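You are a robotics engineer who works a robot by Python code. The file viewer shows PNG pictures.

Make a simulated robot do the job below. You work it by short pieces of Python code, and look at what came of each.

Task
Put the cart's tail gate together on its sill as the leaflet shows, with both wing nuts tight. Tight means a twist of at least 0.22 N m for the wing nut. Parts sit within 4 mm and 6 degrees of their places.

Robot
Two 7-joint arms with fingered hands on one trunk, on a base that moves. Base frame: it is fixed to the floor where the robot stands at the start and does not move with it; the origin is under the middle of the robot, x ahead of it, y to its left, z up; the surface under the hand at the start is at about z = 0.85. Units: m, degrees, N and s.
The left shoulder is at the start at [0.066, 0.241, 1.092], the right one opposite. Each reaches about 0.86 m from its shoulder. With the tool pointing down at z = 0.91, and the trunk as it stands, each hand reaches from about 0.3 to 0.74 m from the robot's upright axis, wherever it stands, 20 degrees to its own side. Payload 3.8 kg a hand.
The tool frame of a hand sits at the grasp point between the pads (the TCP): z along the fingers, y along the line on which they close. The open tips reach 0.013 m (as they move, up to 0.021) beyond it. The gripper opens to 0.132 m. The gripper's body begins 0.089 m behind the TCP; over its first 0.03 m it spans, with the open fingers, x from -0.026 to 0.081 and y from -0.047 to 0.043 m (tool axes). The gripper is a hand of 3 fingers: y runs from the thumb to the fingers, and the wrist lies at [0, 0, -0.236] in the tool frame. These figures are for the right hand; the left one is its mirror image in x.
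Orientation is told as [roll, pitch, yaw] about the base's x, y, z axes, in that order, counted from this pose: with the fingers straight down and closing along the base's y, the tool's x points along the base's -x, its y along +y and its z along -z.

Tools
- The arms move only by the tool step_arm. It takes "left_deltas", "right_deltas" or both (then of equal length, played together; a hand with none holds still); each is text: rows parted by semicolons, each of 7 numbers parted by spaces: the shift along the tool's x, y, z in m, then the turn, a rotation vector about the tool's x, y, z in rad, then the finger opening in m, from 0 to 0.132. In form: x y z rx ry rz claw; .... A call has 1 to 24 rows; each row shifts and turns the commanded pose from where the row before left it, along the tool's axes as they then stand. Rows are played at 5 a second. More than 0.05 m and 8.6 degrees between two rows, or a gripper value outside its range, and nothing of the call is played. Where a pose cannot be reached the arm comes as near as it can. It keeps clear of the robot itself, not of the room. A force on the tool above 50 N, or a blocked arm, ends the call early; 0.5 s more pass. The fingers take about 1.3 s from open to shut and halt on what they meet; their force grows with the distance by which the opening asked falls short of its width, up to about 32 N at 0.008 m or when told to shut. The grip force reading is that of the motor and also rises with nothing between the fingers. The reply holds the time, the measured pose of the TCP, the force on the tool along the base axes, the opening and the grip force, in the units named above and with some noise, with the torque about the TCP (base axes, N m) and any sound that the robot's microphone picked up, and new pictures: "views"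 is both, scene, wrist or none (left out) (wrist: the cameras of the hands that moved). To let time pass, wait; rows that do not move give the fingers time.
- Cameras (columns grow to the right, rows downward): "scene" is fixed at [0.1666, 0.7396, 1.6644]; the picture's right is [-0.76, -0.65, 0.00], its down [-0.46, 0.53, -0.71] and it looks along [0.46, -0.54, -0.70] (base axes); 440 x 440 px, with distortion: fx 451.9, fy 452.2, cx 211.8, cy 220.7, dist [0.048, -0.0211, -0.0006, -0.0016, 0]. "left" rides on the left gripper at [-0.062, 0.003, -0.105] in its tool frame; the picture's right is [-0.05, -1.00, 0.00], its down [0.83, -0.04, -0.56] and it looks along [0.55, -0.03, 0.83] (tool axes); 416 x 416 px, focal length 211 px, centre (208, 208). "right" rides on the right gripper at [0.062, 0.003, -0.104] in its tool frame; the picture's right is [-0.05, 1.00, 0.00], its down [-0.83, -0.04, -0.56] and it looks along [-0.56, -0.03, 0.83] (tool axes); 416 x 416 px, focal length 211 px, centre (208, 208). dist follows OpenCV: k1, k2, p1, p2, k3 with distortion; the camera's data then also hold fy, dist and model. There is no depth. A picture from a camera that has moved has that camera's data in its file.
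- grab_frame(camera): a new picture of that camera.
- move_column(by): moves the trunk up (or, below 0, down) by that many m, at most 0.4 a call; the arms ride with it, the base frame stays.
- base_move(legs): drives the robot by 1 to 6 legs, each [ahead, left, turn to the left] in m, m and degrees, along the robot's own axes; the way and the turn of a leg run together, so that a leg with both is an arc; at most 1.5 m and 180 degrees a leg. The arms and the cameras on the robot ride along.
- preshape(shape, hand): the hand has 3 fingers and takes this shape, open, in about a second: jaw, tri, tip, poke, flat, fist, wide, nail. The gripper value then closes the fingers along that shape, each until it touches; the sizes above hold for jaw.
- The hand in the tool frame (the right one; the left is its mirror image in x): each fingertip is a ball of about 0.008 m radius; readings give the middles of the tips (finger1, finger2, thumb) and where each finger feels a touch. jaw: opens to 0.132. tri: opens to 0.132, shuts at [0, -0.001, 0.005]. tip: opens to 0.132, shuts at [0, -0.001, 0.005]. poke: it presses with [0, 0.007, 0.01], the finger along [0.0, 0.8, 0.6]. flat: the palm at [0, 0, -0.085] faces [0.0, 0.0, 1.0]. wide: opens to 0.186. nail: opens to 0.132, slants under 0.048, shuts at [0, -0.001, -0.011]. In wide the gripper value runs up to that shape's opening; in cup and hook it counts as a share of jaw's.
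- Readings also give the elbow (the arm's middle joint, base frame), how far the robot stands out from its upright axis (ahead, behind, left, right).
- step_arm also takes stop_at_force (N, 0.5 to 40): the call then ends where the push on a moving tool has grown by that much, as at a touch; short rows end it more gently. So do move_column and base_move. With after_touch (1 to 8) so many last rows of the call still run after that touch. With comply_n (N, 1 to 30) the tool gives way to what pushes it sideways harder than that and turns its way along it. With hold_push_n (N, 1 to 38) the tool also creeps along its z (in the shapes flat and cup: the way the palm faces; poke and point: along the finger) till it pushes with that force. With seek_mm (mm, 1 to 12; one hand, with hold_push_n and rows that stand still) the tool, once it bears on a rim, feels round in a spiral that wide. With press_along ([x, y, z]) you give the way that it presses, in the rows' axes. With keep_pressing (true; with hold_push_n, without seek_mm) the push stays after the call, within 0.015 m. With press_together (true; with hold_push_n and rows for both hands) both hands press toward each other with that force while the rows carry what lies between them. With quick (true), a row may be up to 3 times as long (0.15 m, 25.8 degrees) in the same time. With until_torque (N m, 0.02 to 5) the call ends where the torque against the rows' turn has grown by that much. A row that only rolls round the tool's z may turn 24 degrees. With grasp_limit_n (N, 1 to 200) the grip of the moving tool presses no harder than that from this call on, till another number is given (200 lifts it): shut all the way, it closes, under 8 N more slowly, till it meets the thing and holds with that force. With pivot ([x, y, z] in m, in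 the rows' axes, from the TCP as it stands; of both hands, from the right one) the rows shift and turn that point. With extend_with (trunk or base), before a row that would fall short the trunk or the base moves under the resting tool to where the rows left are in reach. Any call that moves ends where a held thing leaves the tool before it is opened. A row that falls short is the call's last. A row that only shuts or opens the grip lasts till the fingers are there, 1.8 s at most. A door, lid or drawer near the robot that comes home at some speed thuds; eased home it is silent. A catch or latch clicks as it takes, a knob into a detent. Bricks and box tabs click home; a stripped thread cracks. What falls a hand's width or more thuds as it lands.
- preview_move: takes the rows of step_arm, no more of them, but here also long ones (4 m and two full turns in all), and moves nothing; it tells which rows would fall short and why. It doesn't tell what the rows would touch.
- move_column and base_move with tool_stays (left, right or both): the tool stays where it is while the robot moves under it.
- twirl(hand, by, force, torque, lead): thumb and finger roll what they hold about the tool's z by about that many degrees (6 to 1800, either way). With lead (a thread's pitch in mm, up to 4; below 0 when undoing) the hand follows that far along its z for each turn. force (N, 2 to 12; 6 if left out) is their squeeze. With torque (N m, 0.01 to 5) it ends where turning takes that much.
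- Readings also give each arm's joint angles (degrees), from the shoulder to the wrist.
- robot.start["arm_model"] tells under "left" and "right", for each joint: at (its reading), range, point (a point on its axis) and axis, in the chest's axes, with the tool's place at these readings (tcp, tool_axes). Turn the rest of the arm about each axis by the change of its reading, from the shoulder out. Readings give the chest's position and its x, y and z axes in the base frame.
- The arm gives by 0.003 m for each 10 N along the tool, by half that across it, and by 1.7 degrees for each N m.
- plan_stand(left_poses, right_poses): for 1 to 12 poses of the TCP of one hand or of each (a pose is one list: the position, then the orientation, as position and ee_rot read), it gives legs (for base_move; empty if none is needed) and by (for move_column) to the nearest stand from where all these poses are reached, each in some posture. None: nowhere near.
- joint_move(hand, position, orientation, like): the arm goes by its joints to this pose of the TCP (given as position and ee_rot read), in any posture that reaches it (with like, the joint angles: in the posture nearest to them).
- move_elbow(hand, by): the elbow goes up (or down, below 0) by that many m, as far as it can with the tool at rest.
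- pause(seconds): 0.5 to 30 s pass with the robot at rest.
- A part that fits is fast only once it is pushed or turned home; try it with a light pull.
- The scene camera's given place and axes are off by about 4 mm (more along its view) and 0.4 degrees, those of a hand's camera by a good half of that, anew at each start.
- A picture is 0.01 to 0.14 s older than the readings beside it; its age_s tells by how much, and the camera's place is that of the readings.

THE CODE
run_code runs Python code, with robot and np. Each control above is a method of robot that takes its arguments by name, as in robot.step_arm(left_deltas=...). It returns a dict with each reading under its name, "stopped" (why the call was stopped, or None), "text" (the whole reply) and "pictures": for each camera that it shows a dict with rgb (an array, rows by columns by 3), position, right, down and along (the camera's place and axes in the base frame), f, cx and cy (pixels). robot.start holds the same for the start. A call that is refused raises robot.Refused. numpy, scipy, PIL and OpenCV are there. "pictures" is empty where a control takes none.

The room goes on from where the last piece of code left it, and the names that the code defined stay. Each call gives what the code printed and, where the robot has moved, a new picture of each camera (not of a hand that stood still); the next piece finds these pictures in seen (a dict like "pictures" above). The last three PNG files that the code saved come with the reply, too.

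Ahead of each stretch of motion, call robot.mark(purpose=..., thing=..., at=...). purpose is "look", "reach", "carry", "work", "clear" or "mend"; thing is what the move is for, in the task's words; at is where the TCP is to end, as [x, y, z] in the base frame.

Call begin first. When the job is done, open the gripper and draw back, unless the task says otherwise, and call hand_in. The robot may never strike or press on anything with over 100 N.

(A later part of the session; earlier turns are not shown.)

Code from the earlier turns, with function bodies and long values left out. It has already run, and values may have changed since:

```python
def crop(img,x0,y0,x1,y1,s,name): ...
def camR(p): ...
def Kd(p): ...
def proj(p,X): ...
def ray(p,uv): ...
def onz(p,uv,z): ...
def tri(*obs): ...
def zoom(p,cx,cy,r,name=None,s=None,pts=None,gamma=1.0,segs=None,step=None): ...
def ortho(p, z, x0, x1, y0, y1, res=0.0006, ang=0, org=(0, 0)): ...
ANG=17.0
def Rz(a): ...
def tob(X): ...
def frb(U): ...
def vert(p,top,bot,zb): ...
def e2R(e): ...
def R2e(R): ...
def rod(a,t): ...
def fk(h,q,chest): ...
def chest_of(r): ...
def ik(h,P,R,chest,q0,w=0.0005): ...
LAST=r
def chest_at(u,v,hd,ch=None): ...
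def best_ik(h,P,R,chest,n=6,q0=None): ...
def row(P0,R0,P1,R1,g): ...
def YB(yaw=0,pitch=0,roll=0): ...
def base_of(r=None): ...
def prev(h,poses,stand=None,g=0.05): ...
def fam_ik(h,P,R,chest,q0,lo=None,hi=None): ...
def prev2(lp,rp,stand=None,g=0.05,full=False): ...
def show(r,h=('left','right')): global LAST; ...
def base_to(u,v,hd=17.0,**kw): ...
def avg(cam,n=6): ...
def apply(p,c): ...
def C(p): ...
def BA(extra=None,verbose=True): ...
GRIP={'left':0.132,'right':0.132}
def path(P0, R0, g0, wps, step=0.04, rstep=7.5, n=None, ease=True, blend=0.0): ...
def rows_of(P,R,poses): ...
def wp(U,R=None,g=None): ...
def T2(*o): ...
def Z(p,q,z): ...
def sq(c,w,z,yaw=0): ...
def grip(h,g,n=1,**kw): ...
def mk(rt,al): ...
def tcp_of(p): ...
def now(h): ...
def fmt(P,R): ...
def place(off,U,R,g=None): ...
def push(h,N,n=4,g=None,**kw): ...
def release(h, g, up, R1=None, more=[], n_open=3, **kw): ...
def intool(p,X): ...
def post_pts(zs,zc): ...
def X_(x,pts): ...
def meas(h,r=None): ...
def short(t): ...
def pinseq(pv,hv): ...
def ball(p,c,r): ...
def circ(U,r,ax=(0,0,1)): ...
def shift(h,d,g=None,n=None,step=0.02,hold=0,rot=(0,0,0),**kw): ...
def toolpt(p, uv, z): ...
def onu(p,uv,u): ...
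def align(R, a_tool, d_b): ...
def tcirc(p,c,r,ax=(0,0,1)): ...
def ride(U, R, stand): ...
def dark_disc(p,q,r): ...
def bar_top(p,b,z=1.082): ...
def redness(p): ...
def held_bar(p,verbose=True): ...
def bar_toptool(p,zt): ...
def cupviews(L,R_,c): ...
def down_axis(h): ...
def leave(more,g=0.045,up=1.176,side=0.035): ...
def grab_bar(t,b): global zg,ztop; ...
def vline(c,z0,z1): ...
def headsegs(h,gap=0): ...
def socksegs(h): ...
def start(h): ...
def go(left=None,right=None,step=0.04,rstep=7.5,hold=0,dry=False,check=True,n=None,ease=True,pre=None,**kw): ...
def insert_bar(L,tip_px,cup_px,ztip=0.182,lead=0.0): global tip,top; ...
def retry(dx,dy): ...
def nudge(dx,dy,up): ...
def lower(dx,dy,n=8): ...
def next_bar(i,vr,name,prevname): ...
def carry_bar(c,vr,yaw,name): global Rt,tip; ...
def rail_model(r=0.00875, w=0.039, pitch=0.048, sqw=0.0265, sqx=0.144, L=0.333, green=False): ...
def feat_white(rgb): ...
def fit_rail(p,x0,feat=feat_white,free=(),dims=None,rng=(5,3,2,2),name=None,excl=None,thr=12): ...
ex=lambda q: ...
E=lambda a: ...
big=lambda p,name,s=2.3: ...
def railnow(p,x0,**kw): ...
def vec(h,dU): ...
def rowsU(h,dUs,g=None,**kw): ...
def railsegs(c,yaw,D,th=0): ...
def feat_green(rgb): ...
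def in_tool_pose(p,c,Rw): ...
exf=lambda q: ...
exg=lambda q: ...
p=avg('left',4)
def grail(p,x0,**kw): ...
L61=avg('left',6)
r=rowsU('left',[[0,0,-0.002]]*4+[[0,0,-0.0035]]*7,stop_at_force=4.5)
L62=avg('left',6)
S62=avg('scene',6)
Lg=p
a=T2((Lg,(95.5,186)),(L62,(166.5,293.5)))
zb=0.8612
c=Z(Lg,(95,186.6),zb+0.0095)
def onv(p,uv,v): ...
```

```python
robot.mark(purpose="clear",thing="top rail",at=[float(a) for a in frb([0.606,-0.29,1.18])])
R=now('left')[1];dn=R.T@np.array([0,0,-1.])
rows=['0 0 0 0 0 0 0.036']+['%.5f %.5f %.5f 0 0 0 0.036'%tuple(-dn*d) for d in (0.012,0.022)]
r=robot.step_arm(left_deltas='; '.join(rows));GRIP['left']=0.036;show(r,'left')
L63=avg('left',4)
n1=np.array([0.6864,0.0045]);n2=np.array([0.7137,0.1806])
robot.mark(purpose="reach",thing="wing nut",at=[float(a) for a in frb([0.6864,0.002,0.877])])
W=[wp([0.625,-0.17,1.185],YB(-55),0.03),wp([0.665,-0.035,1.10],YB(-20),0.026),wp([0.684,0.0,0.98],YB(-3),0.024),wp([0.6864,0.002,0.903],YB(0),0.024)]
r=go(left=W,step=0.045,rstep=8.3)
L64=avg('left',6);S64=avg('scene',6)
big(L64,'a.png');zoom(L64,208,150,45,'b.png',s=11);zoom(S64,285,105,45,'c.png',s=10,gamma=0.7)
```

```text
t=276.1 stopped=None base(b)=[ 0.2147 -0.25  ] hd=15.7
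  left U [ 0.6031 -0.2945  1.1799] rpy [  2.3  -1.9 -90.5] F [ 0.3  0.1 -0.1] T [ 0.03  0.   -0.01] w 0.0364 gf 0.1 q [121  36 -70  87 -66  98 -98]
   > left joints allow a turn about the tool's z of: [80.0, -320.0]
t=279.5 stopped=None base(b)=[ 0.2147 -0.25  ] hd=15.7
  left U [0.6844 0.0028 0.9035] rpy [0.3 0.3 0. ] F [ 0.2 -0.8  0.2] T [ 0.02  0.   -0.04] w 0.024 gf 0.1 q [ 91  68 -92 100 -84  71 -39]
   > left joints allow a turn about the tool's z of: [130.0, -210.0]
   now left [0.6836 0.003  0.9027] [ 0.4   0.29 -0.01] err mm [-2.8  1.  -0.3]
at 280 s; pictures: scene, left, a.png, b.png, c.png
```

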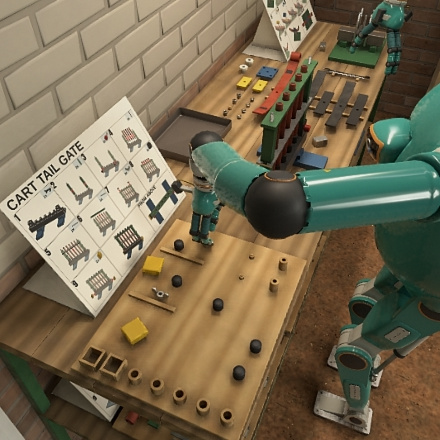

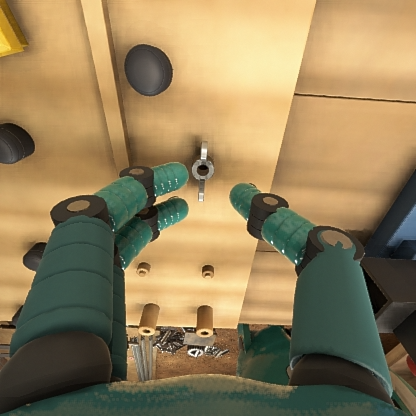

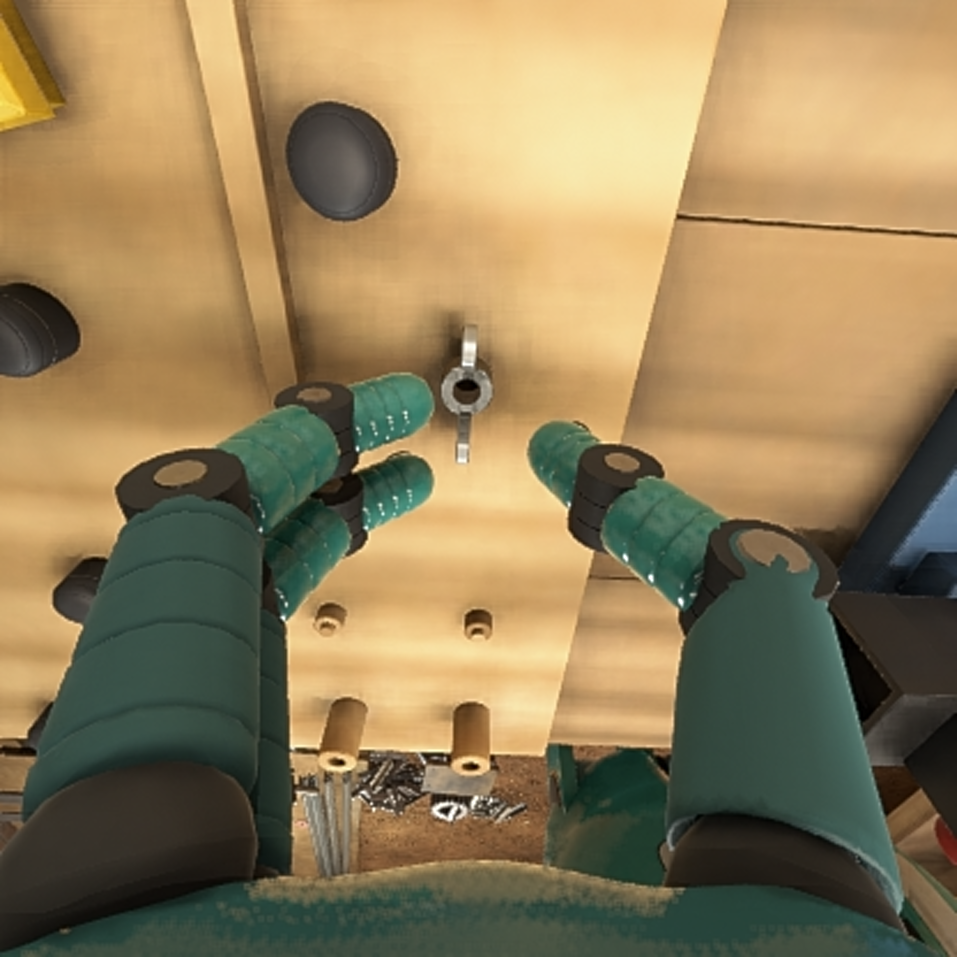

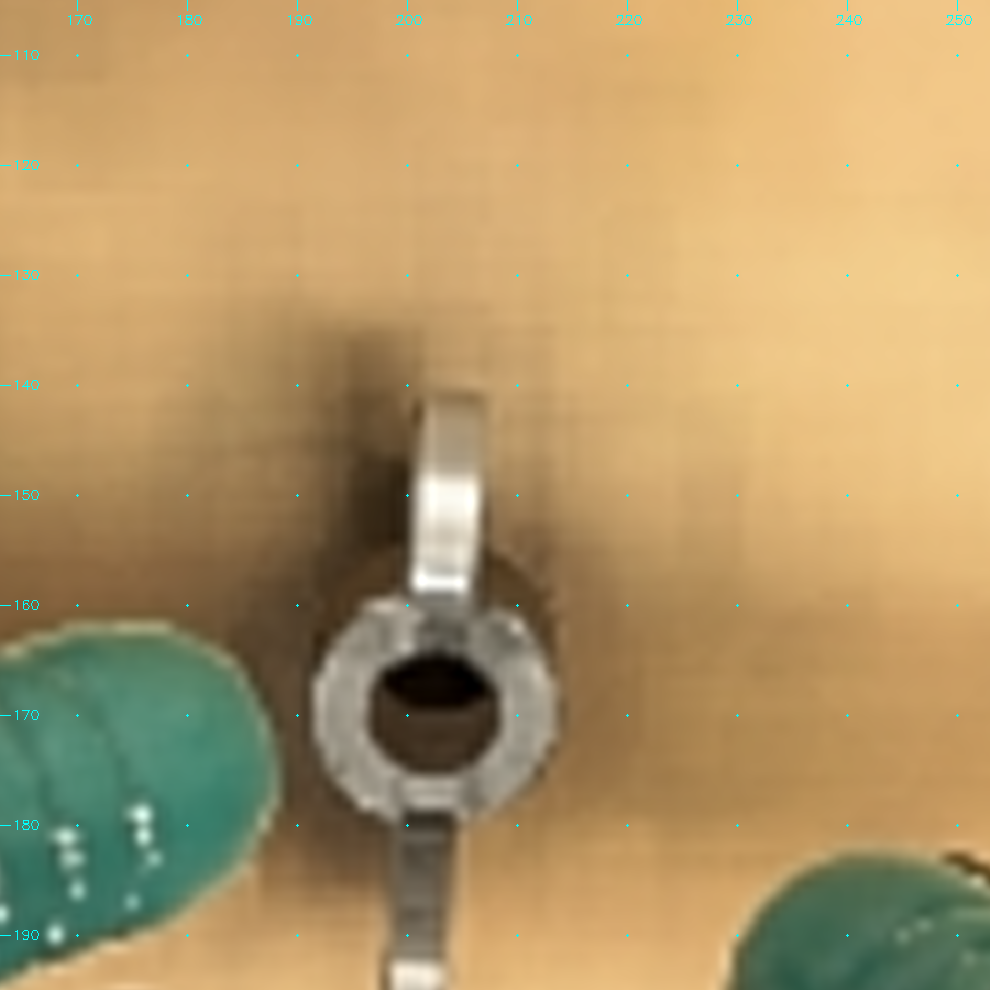

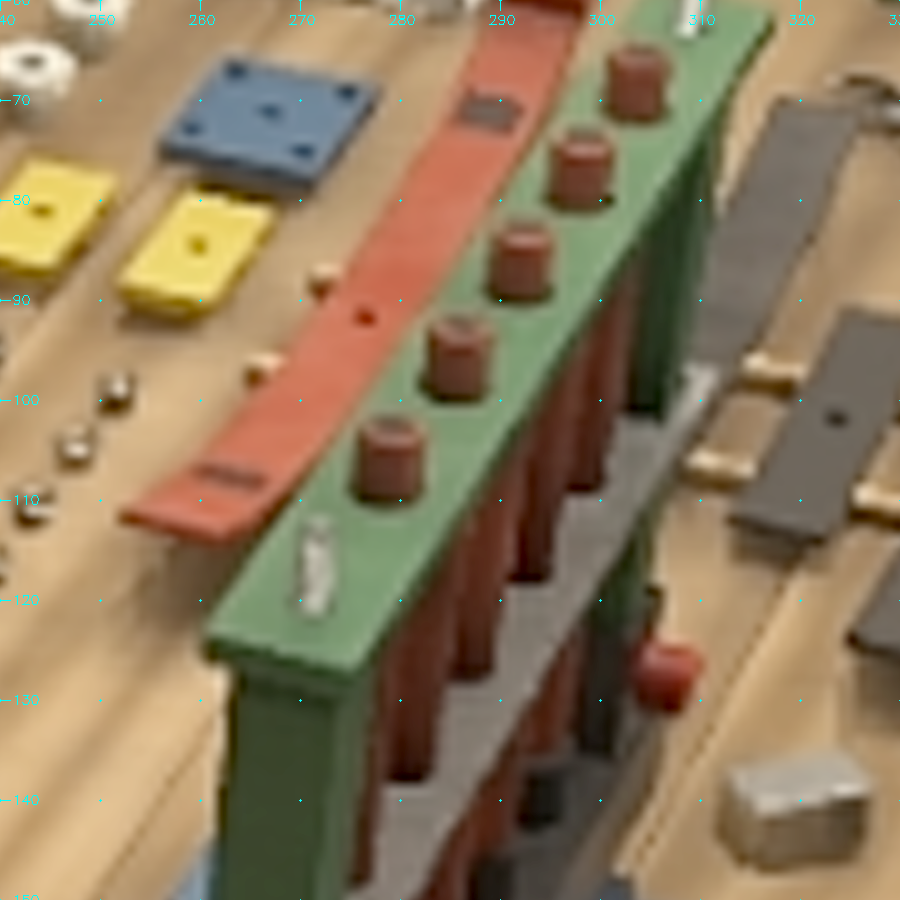

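```python
for z in (0.870,0.8715):
    U=Z(L64,(202.5,169.7),z);print(U,intool(L64,U))
a=Z(L64,(203.7,149),0.8795);b=Z(L64,(200.9,196),0.8795);print(a,b,(a+b)/2,np.degrees(np.arctan2(*(a-b)[1::-1])))
U=Z(L64,(202.5,169.7),0.8705)
zoom(C(L64),203,172,35,'b.png',s=14,segs=[circ(U,0.0072),circ(U,0.004),circ(U-[0,0,0.009],0.0072)])
print(T2((L64,(202.5,169.7)),(L61,(175,242.3))))
print(LAST['left_fingertips'])
```

```text
[0.687  0.0064 0.87  ] [-0.0035  0.0032  0.0327]
[0.6877 0.0064 0.8715] [-0.0042  0.0032  0.0312]
[0.7047 0.006  0.8795] [0.6716 0.0066 0.8795] [0.6882 0.0063 0.8795] -1.0406690298963486
(array([0.687 , 0.0067, 0.8712]), [array([-0.6,  0.8]), array([-0.2, -0.2])])
[[-0.0118, 0.02, 0.0049], [0.0126, 0.0202, 0.0054], [0.0007, -0.0207, 0.0038]]
at 280 s; pictures: b.png
```

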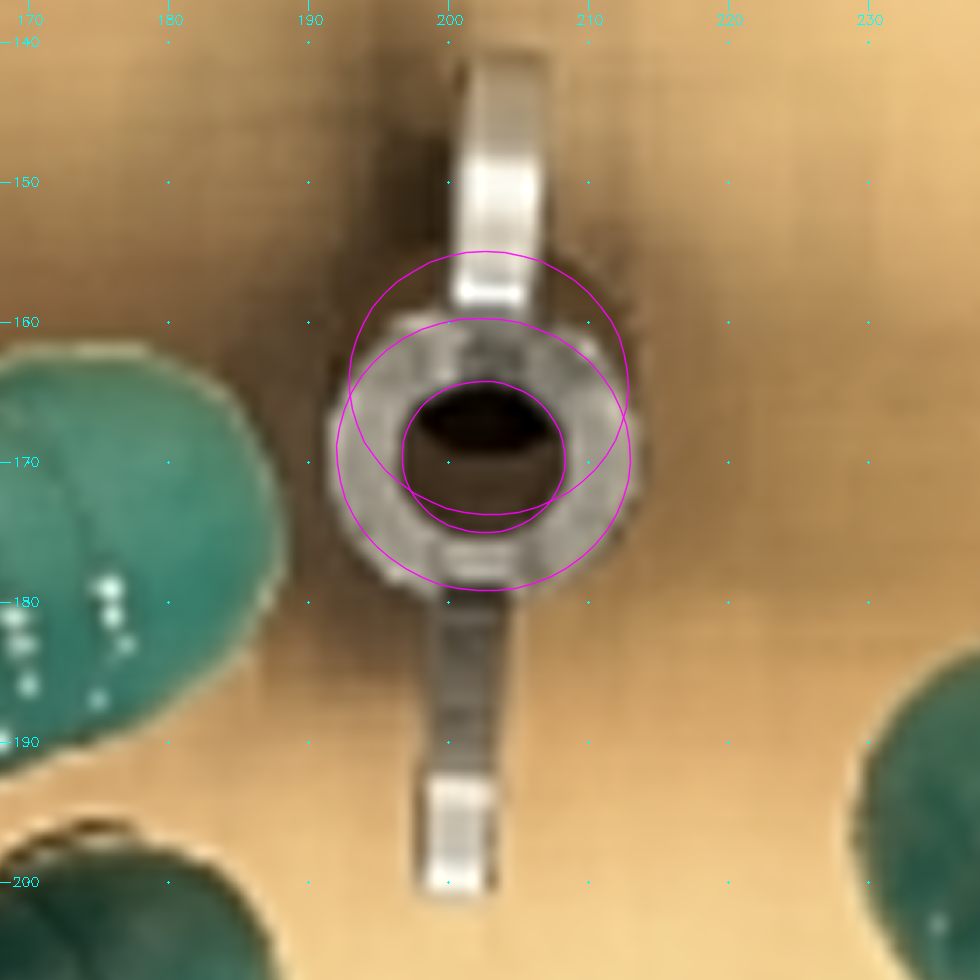

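```python
rows=['-0.0040 0.0012 0.011 0 0 0.015 0.02','-0.0005 0 0.009 0 0 0 0.02']
r=robot.step_arm(left_deltas='; '.join(rows));GRIP['left']=0.02;show(r,'left')
p=avg('left',4);print(fmt(*tcp_of(p)))
zoom(p,208,195,40,'b.png',s=12)
```

```text
t=280.3 stopped=None base(b)=[ 0.2147 -0.25  ] hd=15.7
  left U [0.6874 0.0035 0.8848] rpy [ 0.3  0.3 -0.9] F [-0.6 -1.4 -0.4] T [ 0.04 -0.01  0.  ] w 0.0197 gf 0.1 q [ 89  67 -93  98 -85  69 -41]
   > left joints allow a turn about the tool's z of: [130.0, -210.0]
[0.6876 0.0038 0.8834] [ 0.25  0.32 -0.85]
at 280 s; pictures: scene, left, b.png
```

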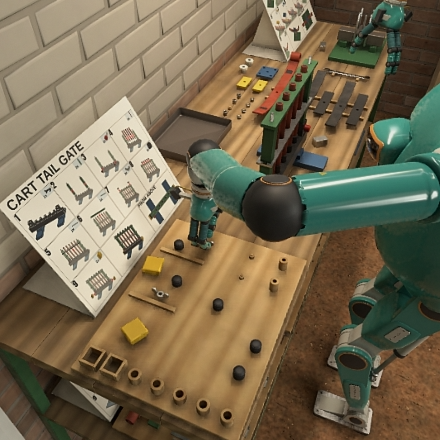

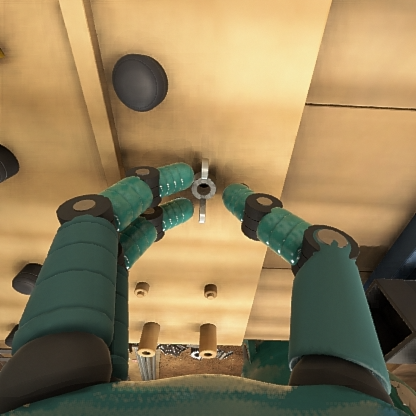

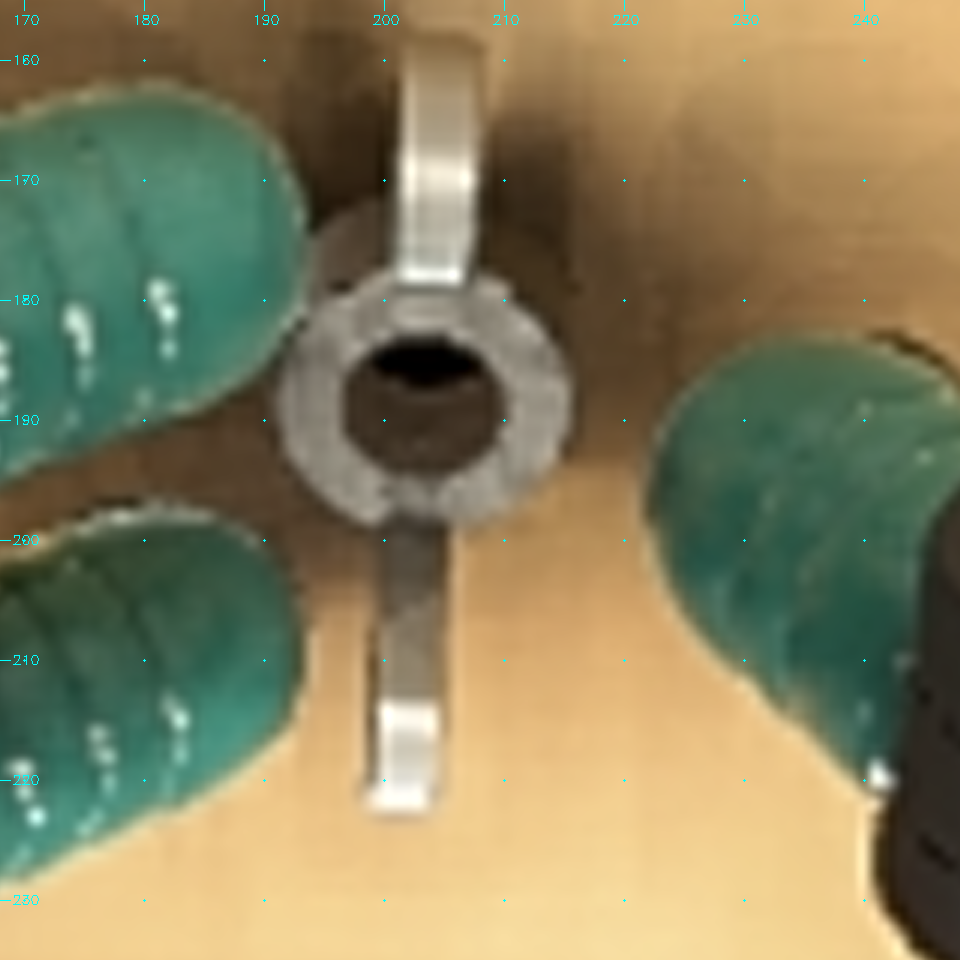

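```python
U=Z(p,(203.2,188.6),0.871);t=intool(p,U);print(U,t)
d=[t[0]-0.0008,t[1]-0.002,0.0075]
r=shift('left',d,n=3,stop_at_force=2.5)
r=grip('left',0.0,n=3,grasp_limit_n=6)
print(r.get('left_touch'))
L65=avg('left',4);zoom(L65,208,198,40,'b.png',s=12)
```

```text
[0.6874 0.0061 0.871 ] [0.0001 0.0022 0.0125]
t=281.4 stopped=None base(b)=[ 0.2147 -0.25  ] hd=15.7
  left U [0.6917 0.0032 0.8766] rpy [ 0.3  0.2 -1. ] F [1.3 0.5 2.9] T [ 0.04 -0.02  0.  ] w 0.0198 gf 0.1 q [ 88  66 -93  97 -86  69 -41]
   > left_touch: [[-0.0129, 0.0171, 0.015], [0.0094, 0.0171, 0.0153], -]
   > left joints allow a turn about the tool's z of: [130.0, -210.0]
   now [0.69   0.0028 0.8762] [ 0.3   0.14 -0.84]
t=282.5 stopped=None base(b)=[ 0.2147 -0.25  ] hd=15.7
  left U [0.6914 0.0037 0.8764] rpy [ 0.3  0.3 -1. ] F [-0.   0.2  1.8] T [ 0.    0.01 -0.04] w 0.0089 gf 5.8 q [ 88  66 -93  97 -86  69 -41]
   > left_mean force: [-0.2, 1.02, 3.15]
   > left_touch: [[-0.0081, 0.0049, 0.0039], [0.0077, 0.0088, 0.0095], [0.001, -0.0067, 0.005]]
   > right_mean force: [0.09, -0.04, -0.33]
   > left joints allow a turn about the tool's z of: [130.0, -210.0]
   tips [[-0.0123, 0.0101, 0.0047], [0.0117, 0.0116, 0.0055], [0.0, -0.0133, 0.0039]]
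[[-0.0081, 0.0049, 0.0039], [0.0077, 0.0088, 0.0095], [0.001, -0.0067, 0.005]]
at 283 s; pictures: scene, left, b.png
```

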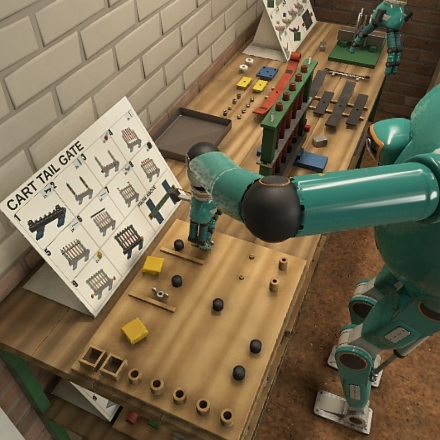

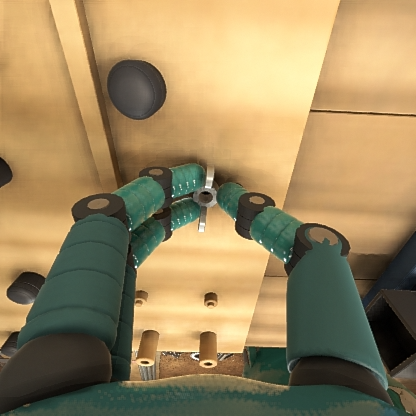

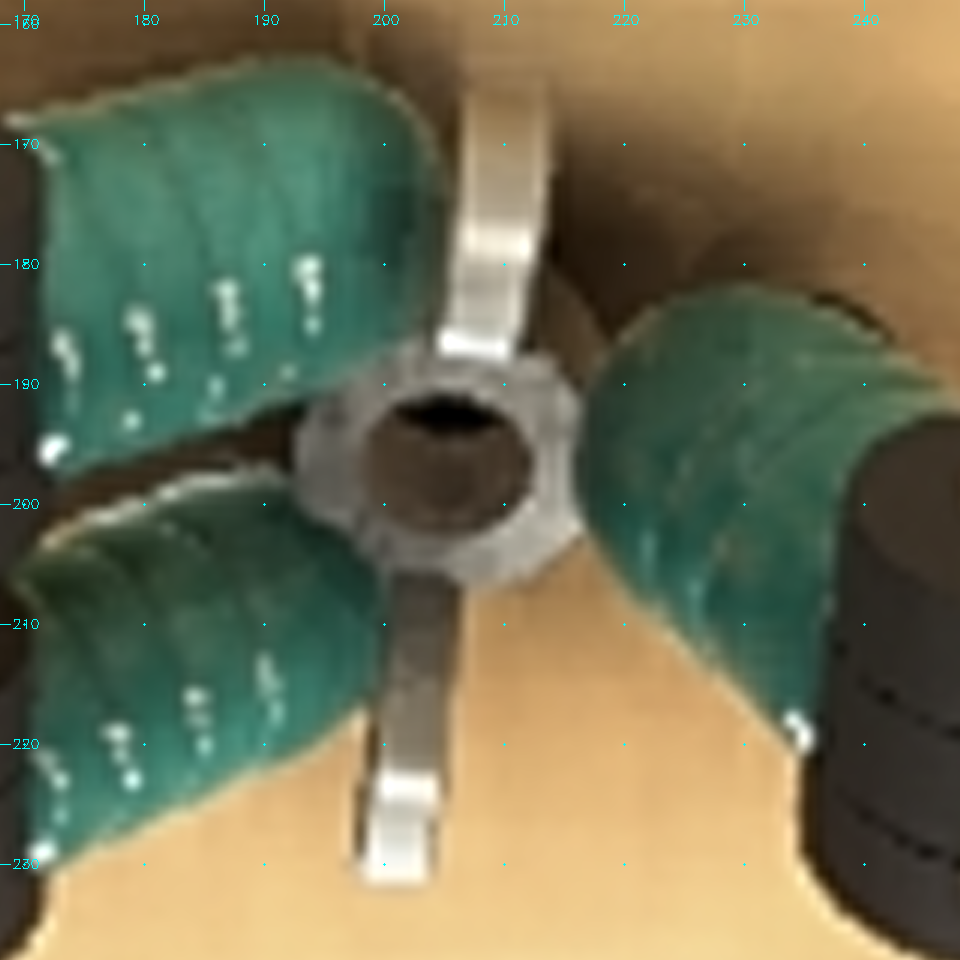

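```python
nt=toolpt(L65,(205.3,196.7),0.0055);print(nt)
studL=np.array([0.6055,-0.158]);studR=np.array([0.6040,-0.4478])
robot.mark(purpose="carry",thing="wing nut",at=[float(a) for a in frb([0.6055,-0.158,1.163])])
offb=nt+[0,0,0.009]
W=[wp([0.690,0.003,0.91],YB(2)),wp([0.675,-0.01,1.06],YB(55)),wp([0.64,-0.07,1.175],YB(120)),wp([0.612,-0.14,1.187],YB(165)),place(offb,[*studL,1.156],YB(180))]
pl=go(left=W,step=0.04,rstep=8.4,dry=True)
for P,R,g in pl['left']: print(tob(P).round(3),round(R2e(Rz(-ANG)@R)[2]),end='; ')
print(short(prev2([(frb([*studR,1.17]),YB(a)) for a in (0,90,179)],None)))
for sv in (-0.27,-0.29,-0.31): print(sv,short(prev2([(frb([*studR,1.17]),YB(a)) for a in (0,90,179)],None,stand=(0.2147,sv,15.7))))
```

```text
[0.0017 0.0007 0.0055]
24 rows; preview: every row is in reach
[0.69  0.003 0.895] 1; [0.69  0.003 0.928] 7; [0.689 0.002 0.956] 15; [ 0.687 -0.     0.98 ] 23; [ 0.684 -0.002  1.003] 31; [ 0.681 -0.004  1.023] 39; [ 0.678 -0.007  1.043] 47; [ 0.675 -0.01   1.061] 55; [ 0.672 -0.014  1.079] 63; [ 0.668 -0.019  1.097] 71; [ 0.664 -0.026  1.115] 79; [ 0.659 -0.033  1.132] 87; [ 0.655 -0.042  1.147] 96; [ 0.65  -0.051  1.159] 104; [ 0.645 -0.06   1.169] 112; [ 0.64  -0.07   1.175] 120; [ 0.635 -0.08   1.178] 128; [ 0.63  -0.093  1.181] 136; [ 0.625 -0.107  1.184] 144; [ 0.62  -0.12   1.186] 152; [ 0.615 -0.133  1.187] 160; [ 0.61  -0.144  1.186] 168; [ 0.606 -0.153  1.177] 176; [ 0.604 -0.157  1.17 ] 180; OK
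-0.27 OK
-0.29 OK
-0.31 OK
at 283 s; pictures: scene
```

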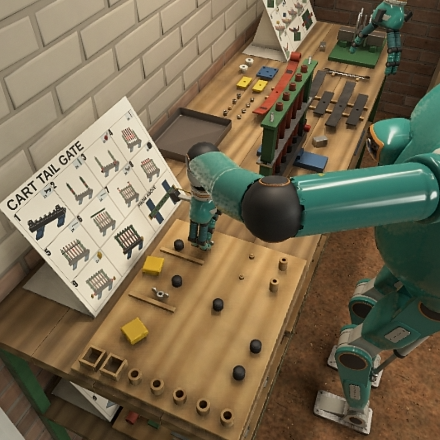

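```python
r=go(left=W,step=0.04,rstep=8.4)
print(r['left_fingertips'],r.get('left_touch'))
L66=avg('left',6);S66=avg('scene',6)
big(L66,'a.png');zoom(L66,208,185,50,'b.png',s=10);zoom(S66,275,108,25,'c.png',s=18,gamma=0.7)
```

```text
t=287.8 stopped=None base(b)=[ 0.2147 -0.25  ] hd=15.7
  left U [ 0.6024 -0.1579  1.1693] rpy [  0.1   0.4 179.9] F [ 0.4 -0.7  0.5] T [-0.   -0.01  0.01] w 0.008 gf 5.7 q [134  59 -98 102 -52  85 156]
   > left_touch: [[-0.0072, 0.0045, 0.0046], [0.0083, 0.0068, 0.0051], [0.0019, -0.0052, 0.0033]]
   > left joints allow a turn about the tool's z of: [340.0, -40.0]
   now left [ 0.6028 -0.1585  1.1705] [   0.07    0.29 -179.92] err mm [-1.  -1.2  0. ]
[[-0.0123, 0.0101, 0.0047], [0.0119, 0.0109, 0.0043], [-0.0005, -0.012, 0.0029]] [[-0.0072, 0.0045, 0.0046], [0.0083, 0.0068, 0.0051], [0.0019, -0.0052, 0.0033]]
at 288 s; pictures: scene, left, a.png, b.png, c.png
```

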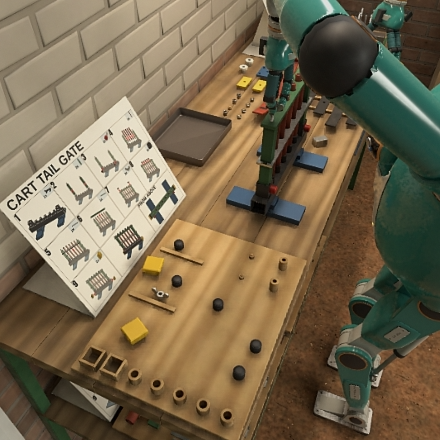

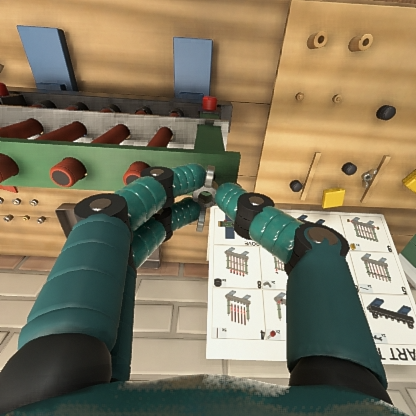

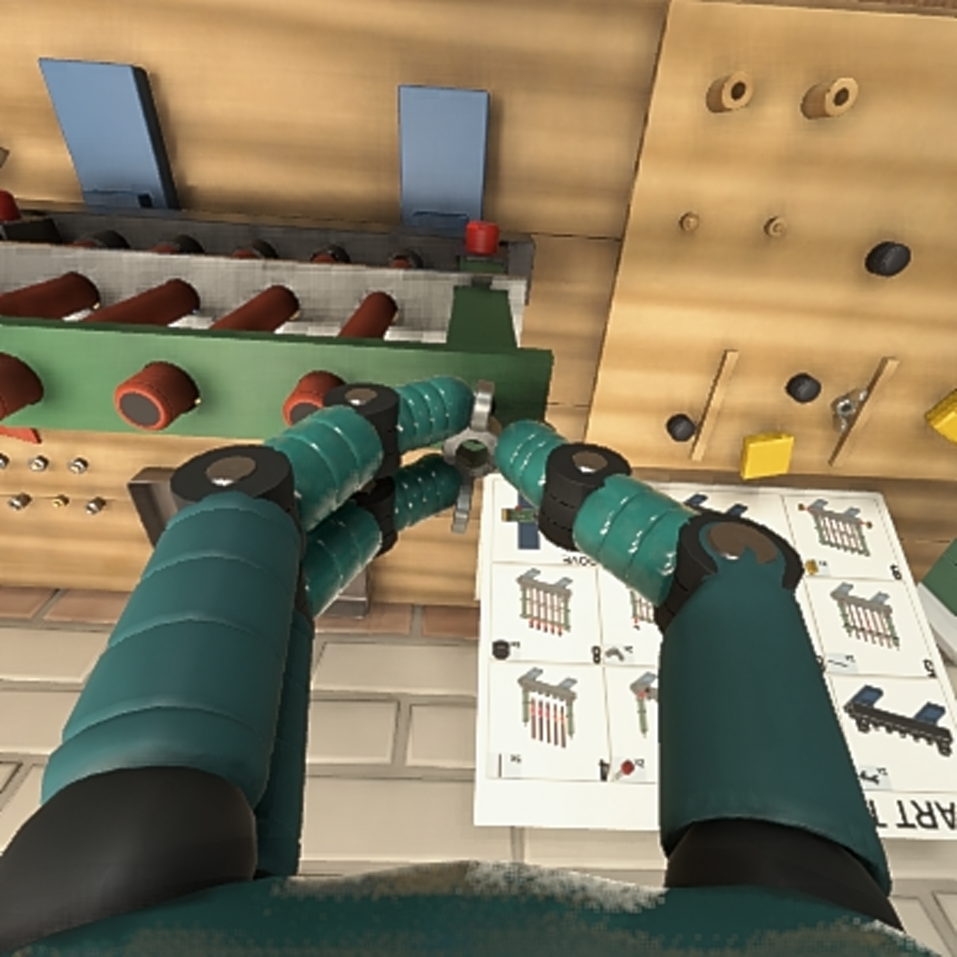

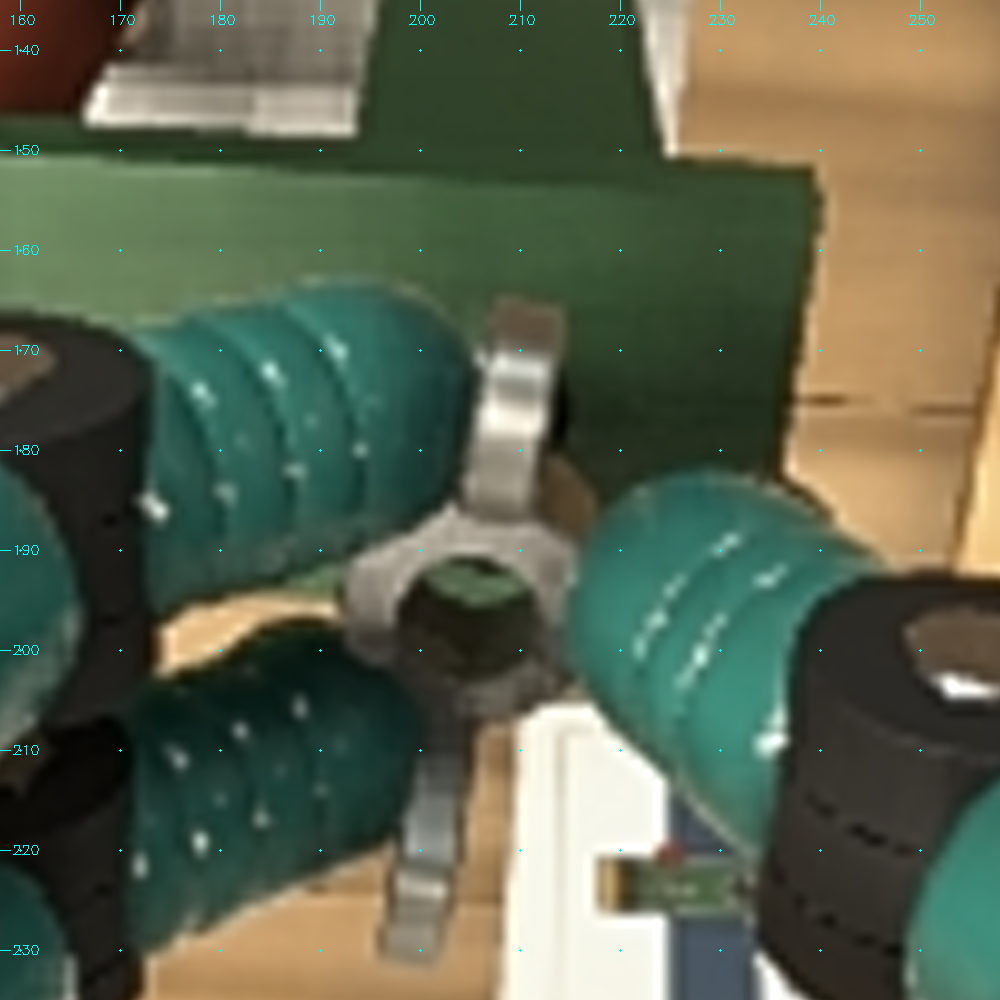

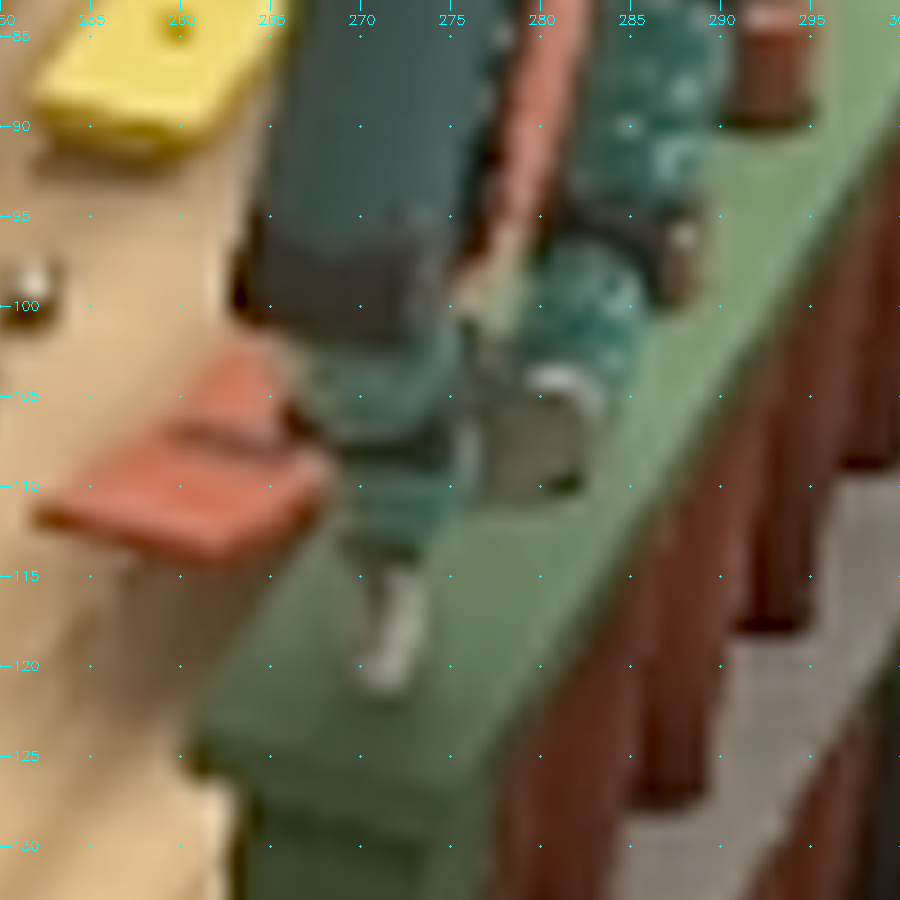

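```python
zoom(L66,70,170,45,'a.png',s=11,gamma=0.7)
zoom(L66,215,175,30,'b.png',s=16,gamma=0.55)
for z in (1.131,1.1327,1.134):
    print(z,[Z(L66,q,z)[:2].round(4) for q in [(165,150.8),(195,152.8),(240.2,155.7),(236.2,182),(186,194.6),(214.8,176.5)]])
```

```text
1.131 [array([ 0.5899, -0.1881]), array([ 0.5902, -0.1675]), array([ 0.5905, -0.136 ]), array([ 0.611 , -0.1362]), array([ 0.624 , -0.1738]), array([ 0.6073, -0.1525])]
1.1327 [array([ 0.5893, -0.1877]), array([ 0.5895, -0.1674]), array([ 0.5899, -0.1363]), array([ 0.6101, -0.1365]), array([ 0.623 , -0.1737]), array([ 0.6065, -0.1526])]
1.134 [array([ 0.5888, -0.1875]), array([ 0.5891, -0.1673]), array([ 0.5894, -0.1365]), array([ 0.6095, -0.1367]), array([ 0.6222, -0.1736]), array([ 0.6059, -0.1527])]
at 288 s; pictures: a.png, b.png
```

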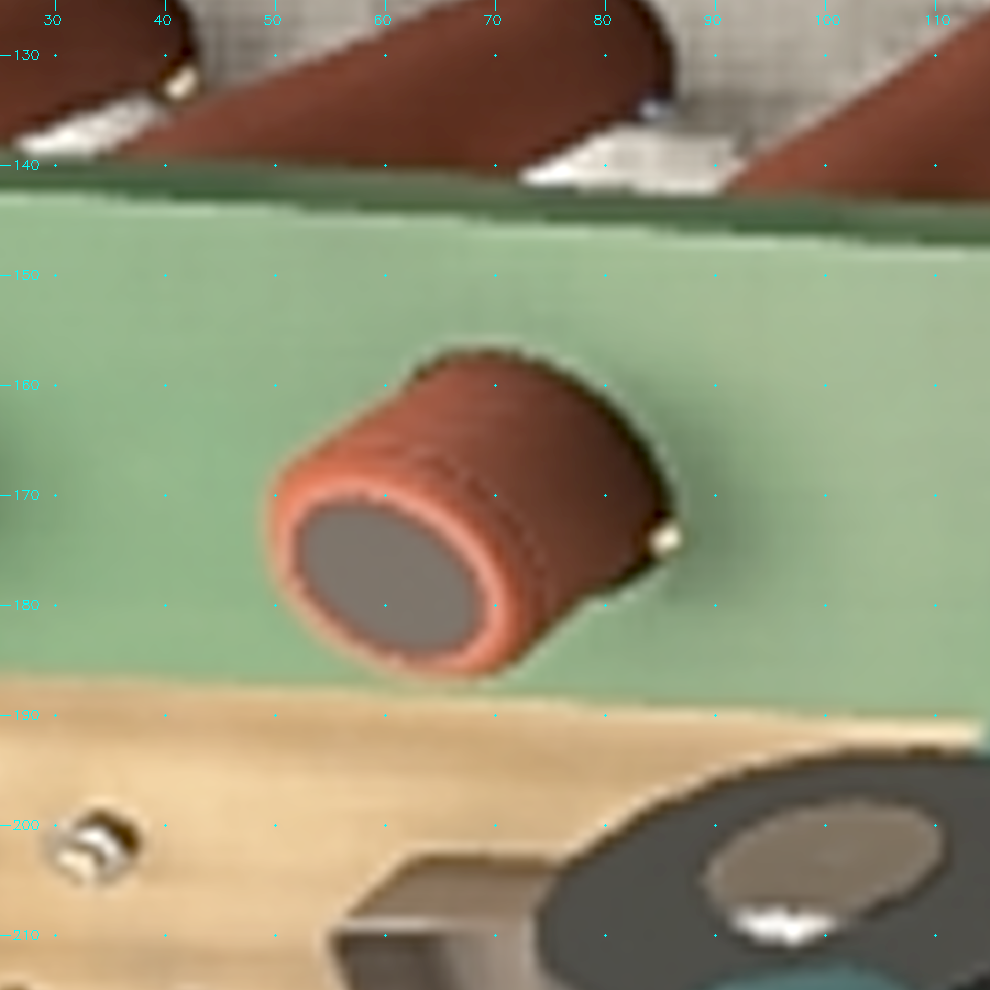

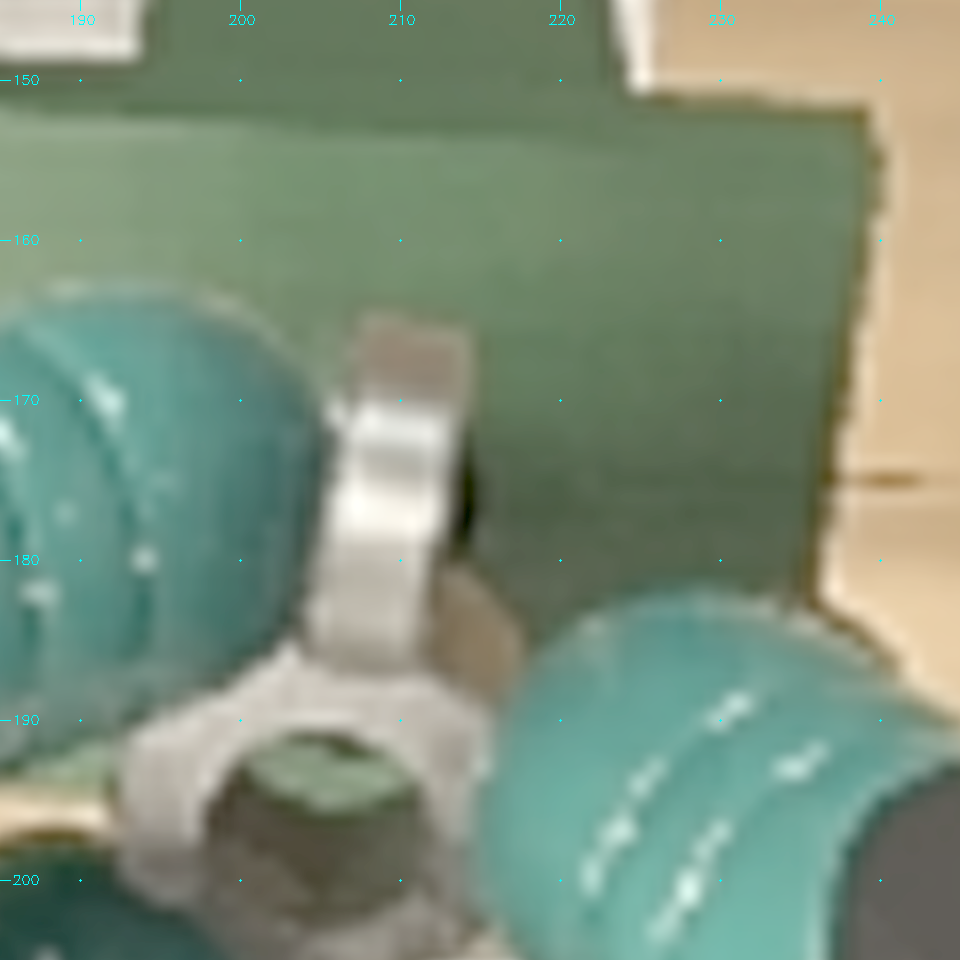

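```python
for z in (1.147,1.1485,1.15): print(z,Z(L66,(60.3,177.5),z))
for z in (1.131,1.1327): print(z,[Z(L66,q,z)[:2].round(4) for q in [(70,145.3),(70,188.3),(30,143),(30,186.4)]])
nt=toolpt(L66,(204.7,196.9),0.0055);print(nt)
P,R=tcp_of(L66);print('nut',tob(P+R@nt),tob(P+R@(nt+[0,0,0.009])))
st=np.array([0.6062,-0.1578])
zoom(C(L66),207,185,22,'b.png',s=22,gamma=0.6,segs=[circ([*st,1.1485],0.003),circ([*st,1.147],0.004),circ([*st,1.1327],0.0045),tcirc(L66,nt,0.0041),tcirc(L66,nt+[0,0,0.009],0.0041),tcirc(L66,nt+[0,0,0.009],0.0075)])
```

```text
1.147 [ 0.6059 -0.2549  1.147 ]
1.1485 [ 0.6051 -0.2538  1.1485]
1.15 [ 0.6044 -0.2527  1.15  ]
1.131 [array([ 0.5895, -0.2522]), array([ 0.6233, -0.2625]), array([ 0.5894, -0.2786]), array([ 0.6233, -0.2925])]
1.1327 [array([ 0.5889, -0.2511]), array([ 0.6223, -0.2613]), array([ 0.5888, -0.2772]), array([ 0.6223, -0.2909])]
[0.0019 0.0011 0.0055]
nut [ 0.6047 -0.1596  1.165 ] [ 0.6048 -0.1596  1.156 ]
at 288 s; pictures: b.png
```

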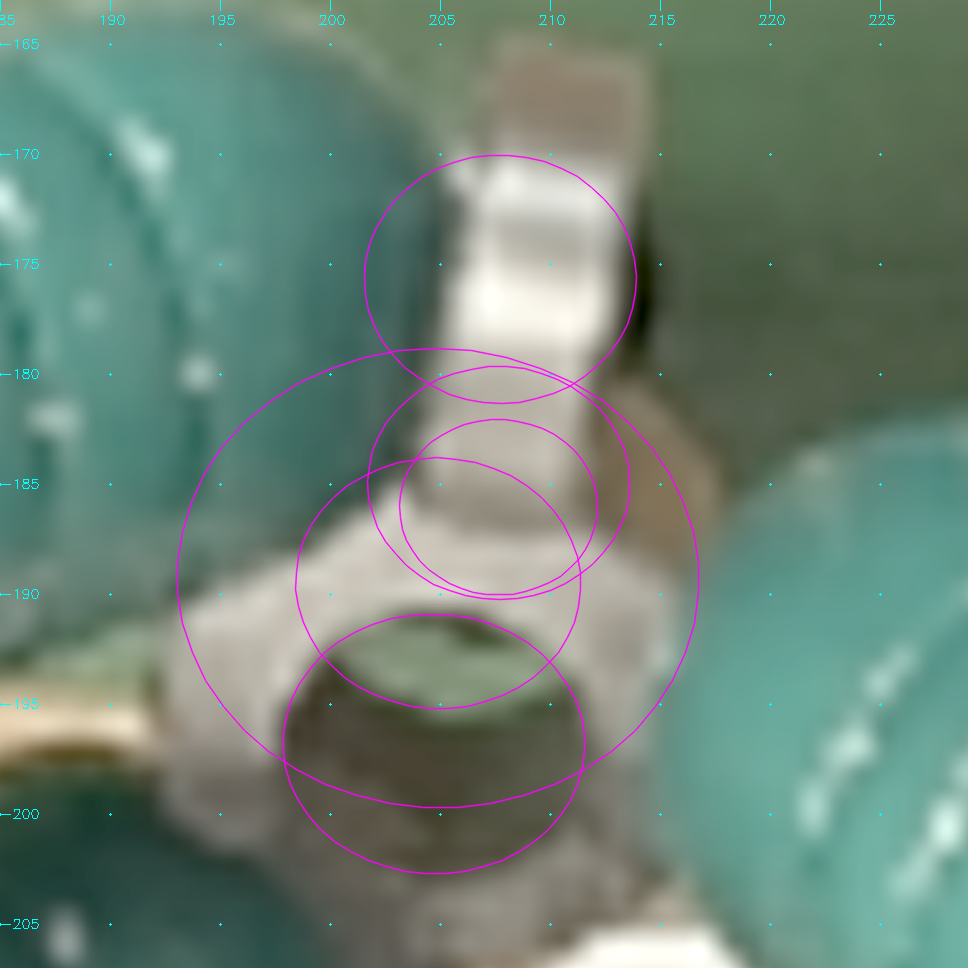

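```python
b=Z(L62,(200.5,317.6),1.1327);print(b, onv(L62,(199.3,336.3),b[1]),onv(L62,(199.3,338.6),b[1]+0.003))
print(Z(L66,(206.5,192.2),1.151),Z(L66,(206.5,192.2),1.1485))
zoom(C(L62),200,326,16,'b.png',s=28,segs=[circ([b[0],b[1],z],r) for z,r in ((1.1327,0.004),(1.151,0.003),(1.1495,0.004))])
zoom(C(L65),207,190,22,'a.png',s=22,gamma=0.6,segs=[tcirc(L65,t_,r_) for t_,r_ in ((toolpt(L65,(205.3,196.7),0.0055)+[0,0,dz],r) for dz,r in ((0,0.0041),(0.009,0.0041),(0.009,0.0075)))])
```

```text
[ 0.606  -0.1554  1.1327] [ 0.6059 -0.1554  1.1501] [ 0.6058 -0.1524  1.1506]
[ 0.6095 -0.1584  1.151 ] [ 0.6109 -0.1583  1.1485]
at 288 s; pictures: b.png, a.png
```

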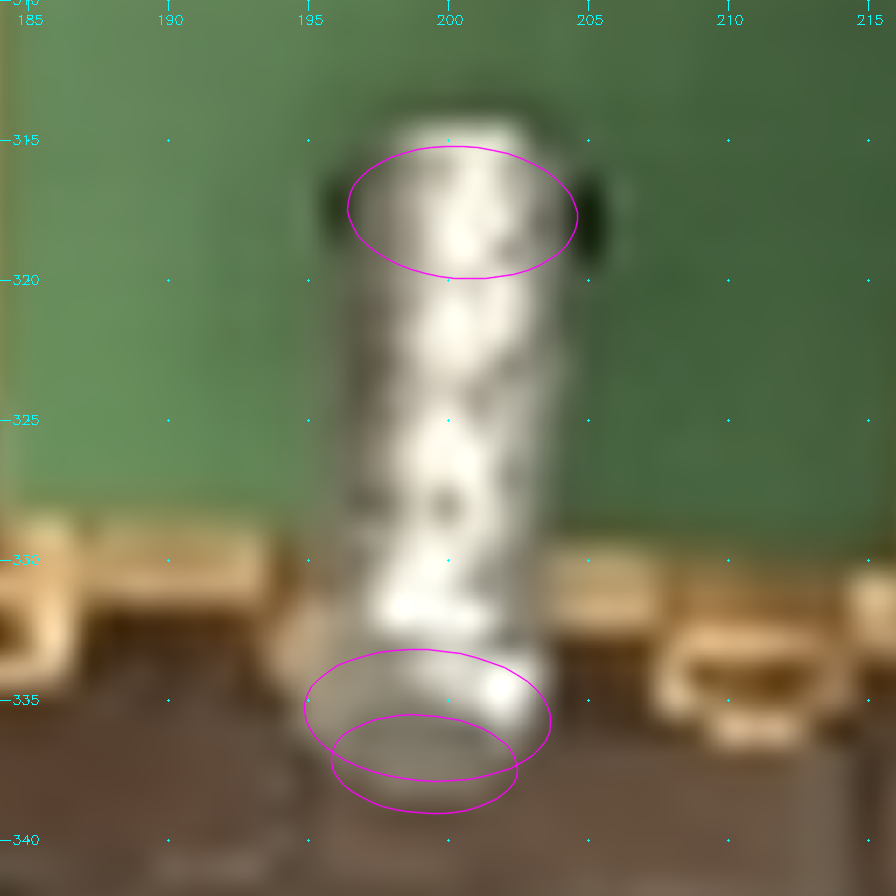

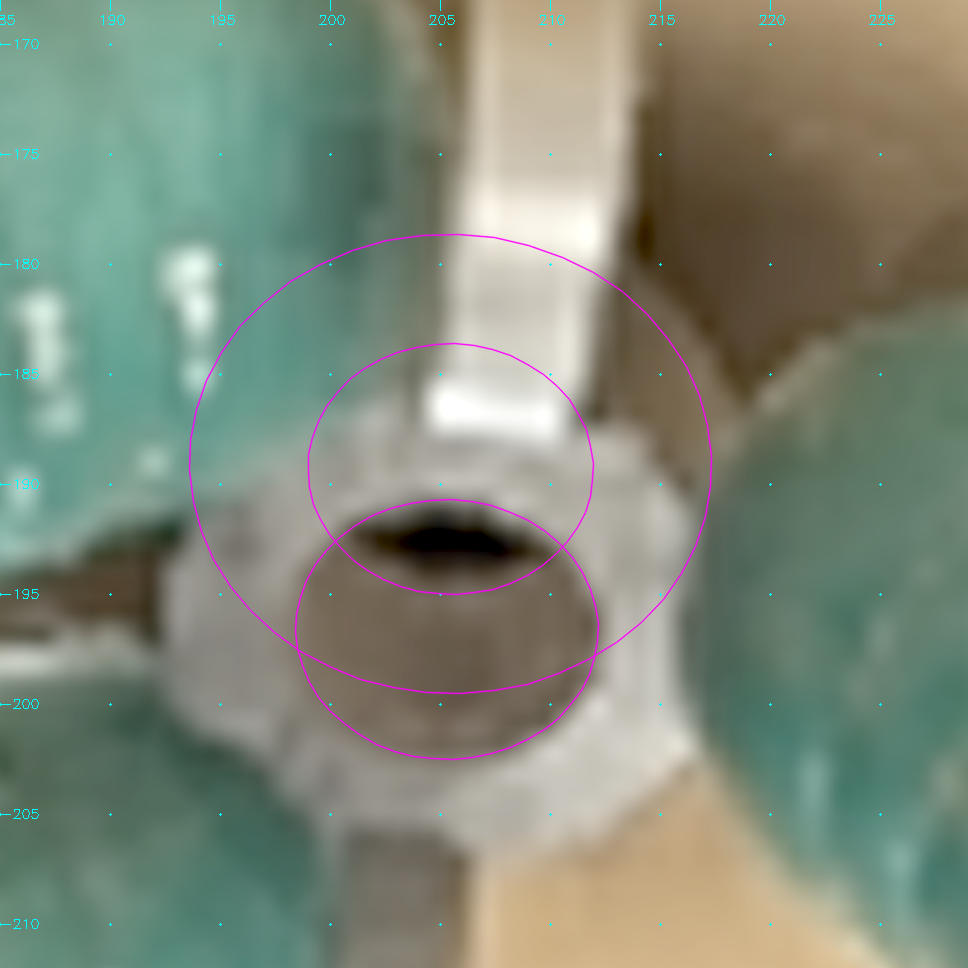

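```python
nb=np.array([0.0020,0.0007,0.0145])
r=rowsU('left',[[0.0013,0.0013,-0.0035]])
L67=avg('left',6)
def stud_from_rail(p,near,end,z=1.1327): 
    return Z(p,near,z),Z(p,end,z)
P,R=tcp_of(L67);print('nut bottom',tob(P+R@nb))
st=np.array([0.6063,-0.1579])
rl=frb([[0.5895,-0.30,1.1327],[0.5899,-0.1363,1.1327],[0.6232,-0.1364,1.1327],[0.6225,-0.30,1.1327]])
zoom(C(L67),212,180,35,'b.png',s=14,gamma=0.6,segs=[circ([*st,1.1505],0.003),circ([*st,1.1327],0.0045),tcirc(L67,nb,0.0041),rl])
```

```text
t=288.4 stopped=None base(b)=[ 0.2147 -0.25  ] hd=15.7
  left U [ 0.6032 -0.1538  1.1676] rpy [  0.2   0.4 179.9] F [ 0.2 -0.3 -0.4] T [-0.01 -0.02  0.03] w 0.008 gf 6.0 q [134  59 -98 103 -52  85 156]
   > left_touch: [[-0.008, 0.0043, 0.0046], [0.0084, 0.0075, 0.0051], [0.0016, -0.0059, 0.0034]]
   > left joints allow a turn about the tool's z of: [340.0, -40.0]
   now [ 0.604  -0.1556  1.1673] [  0.17   0.22 179.96]
nut bottom [ 0.606  -0.1563  1.1528]
at 288 s; pictures: scene, left, b.png
```

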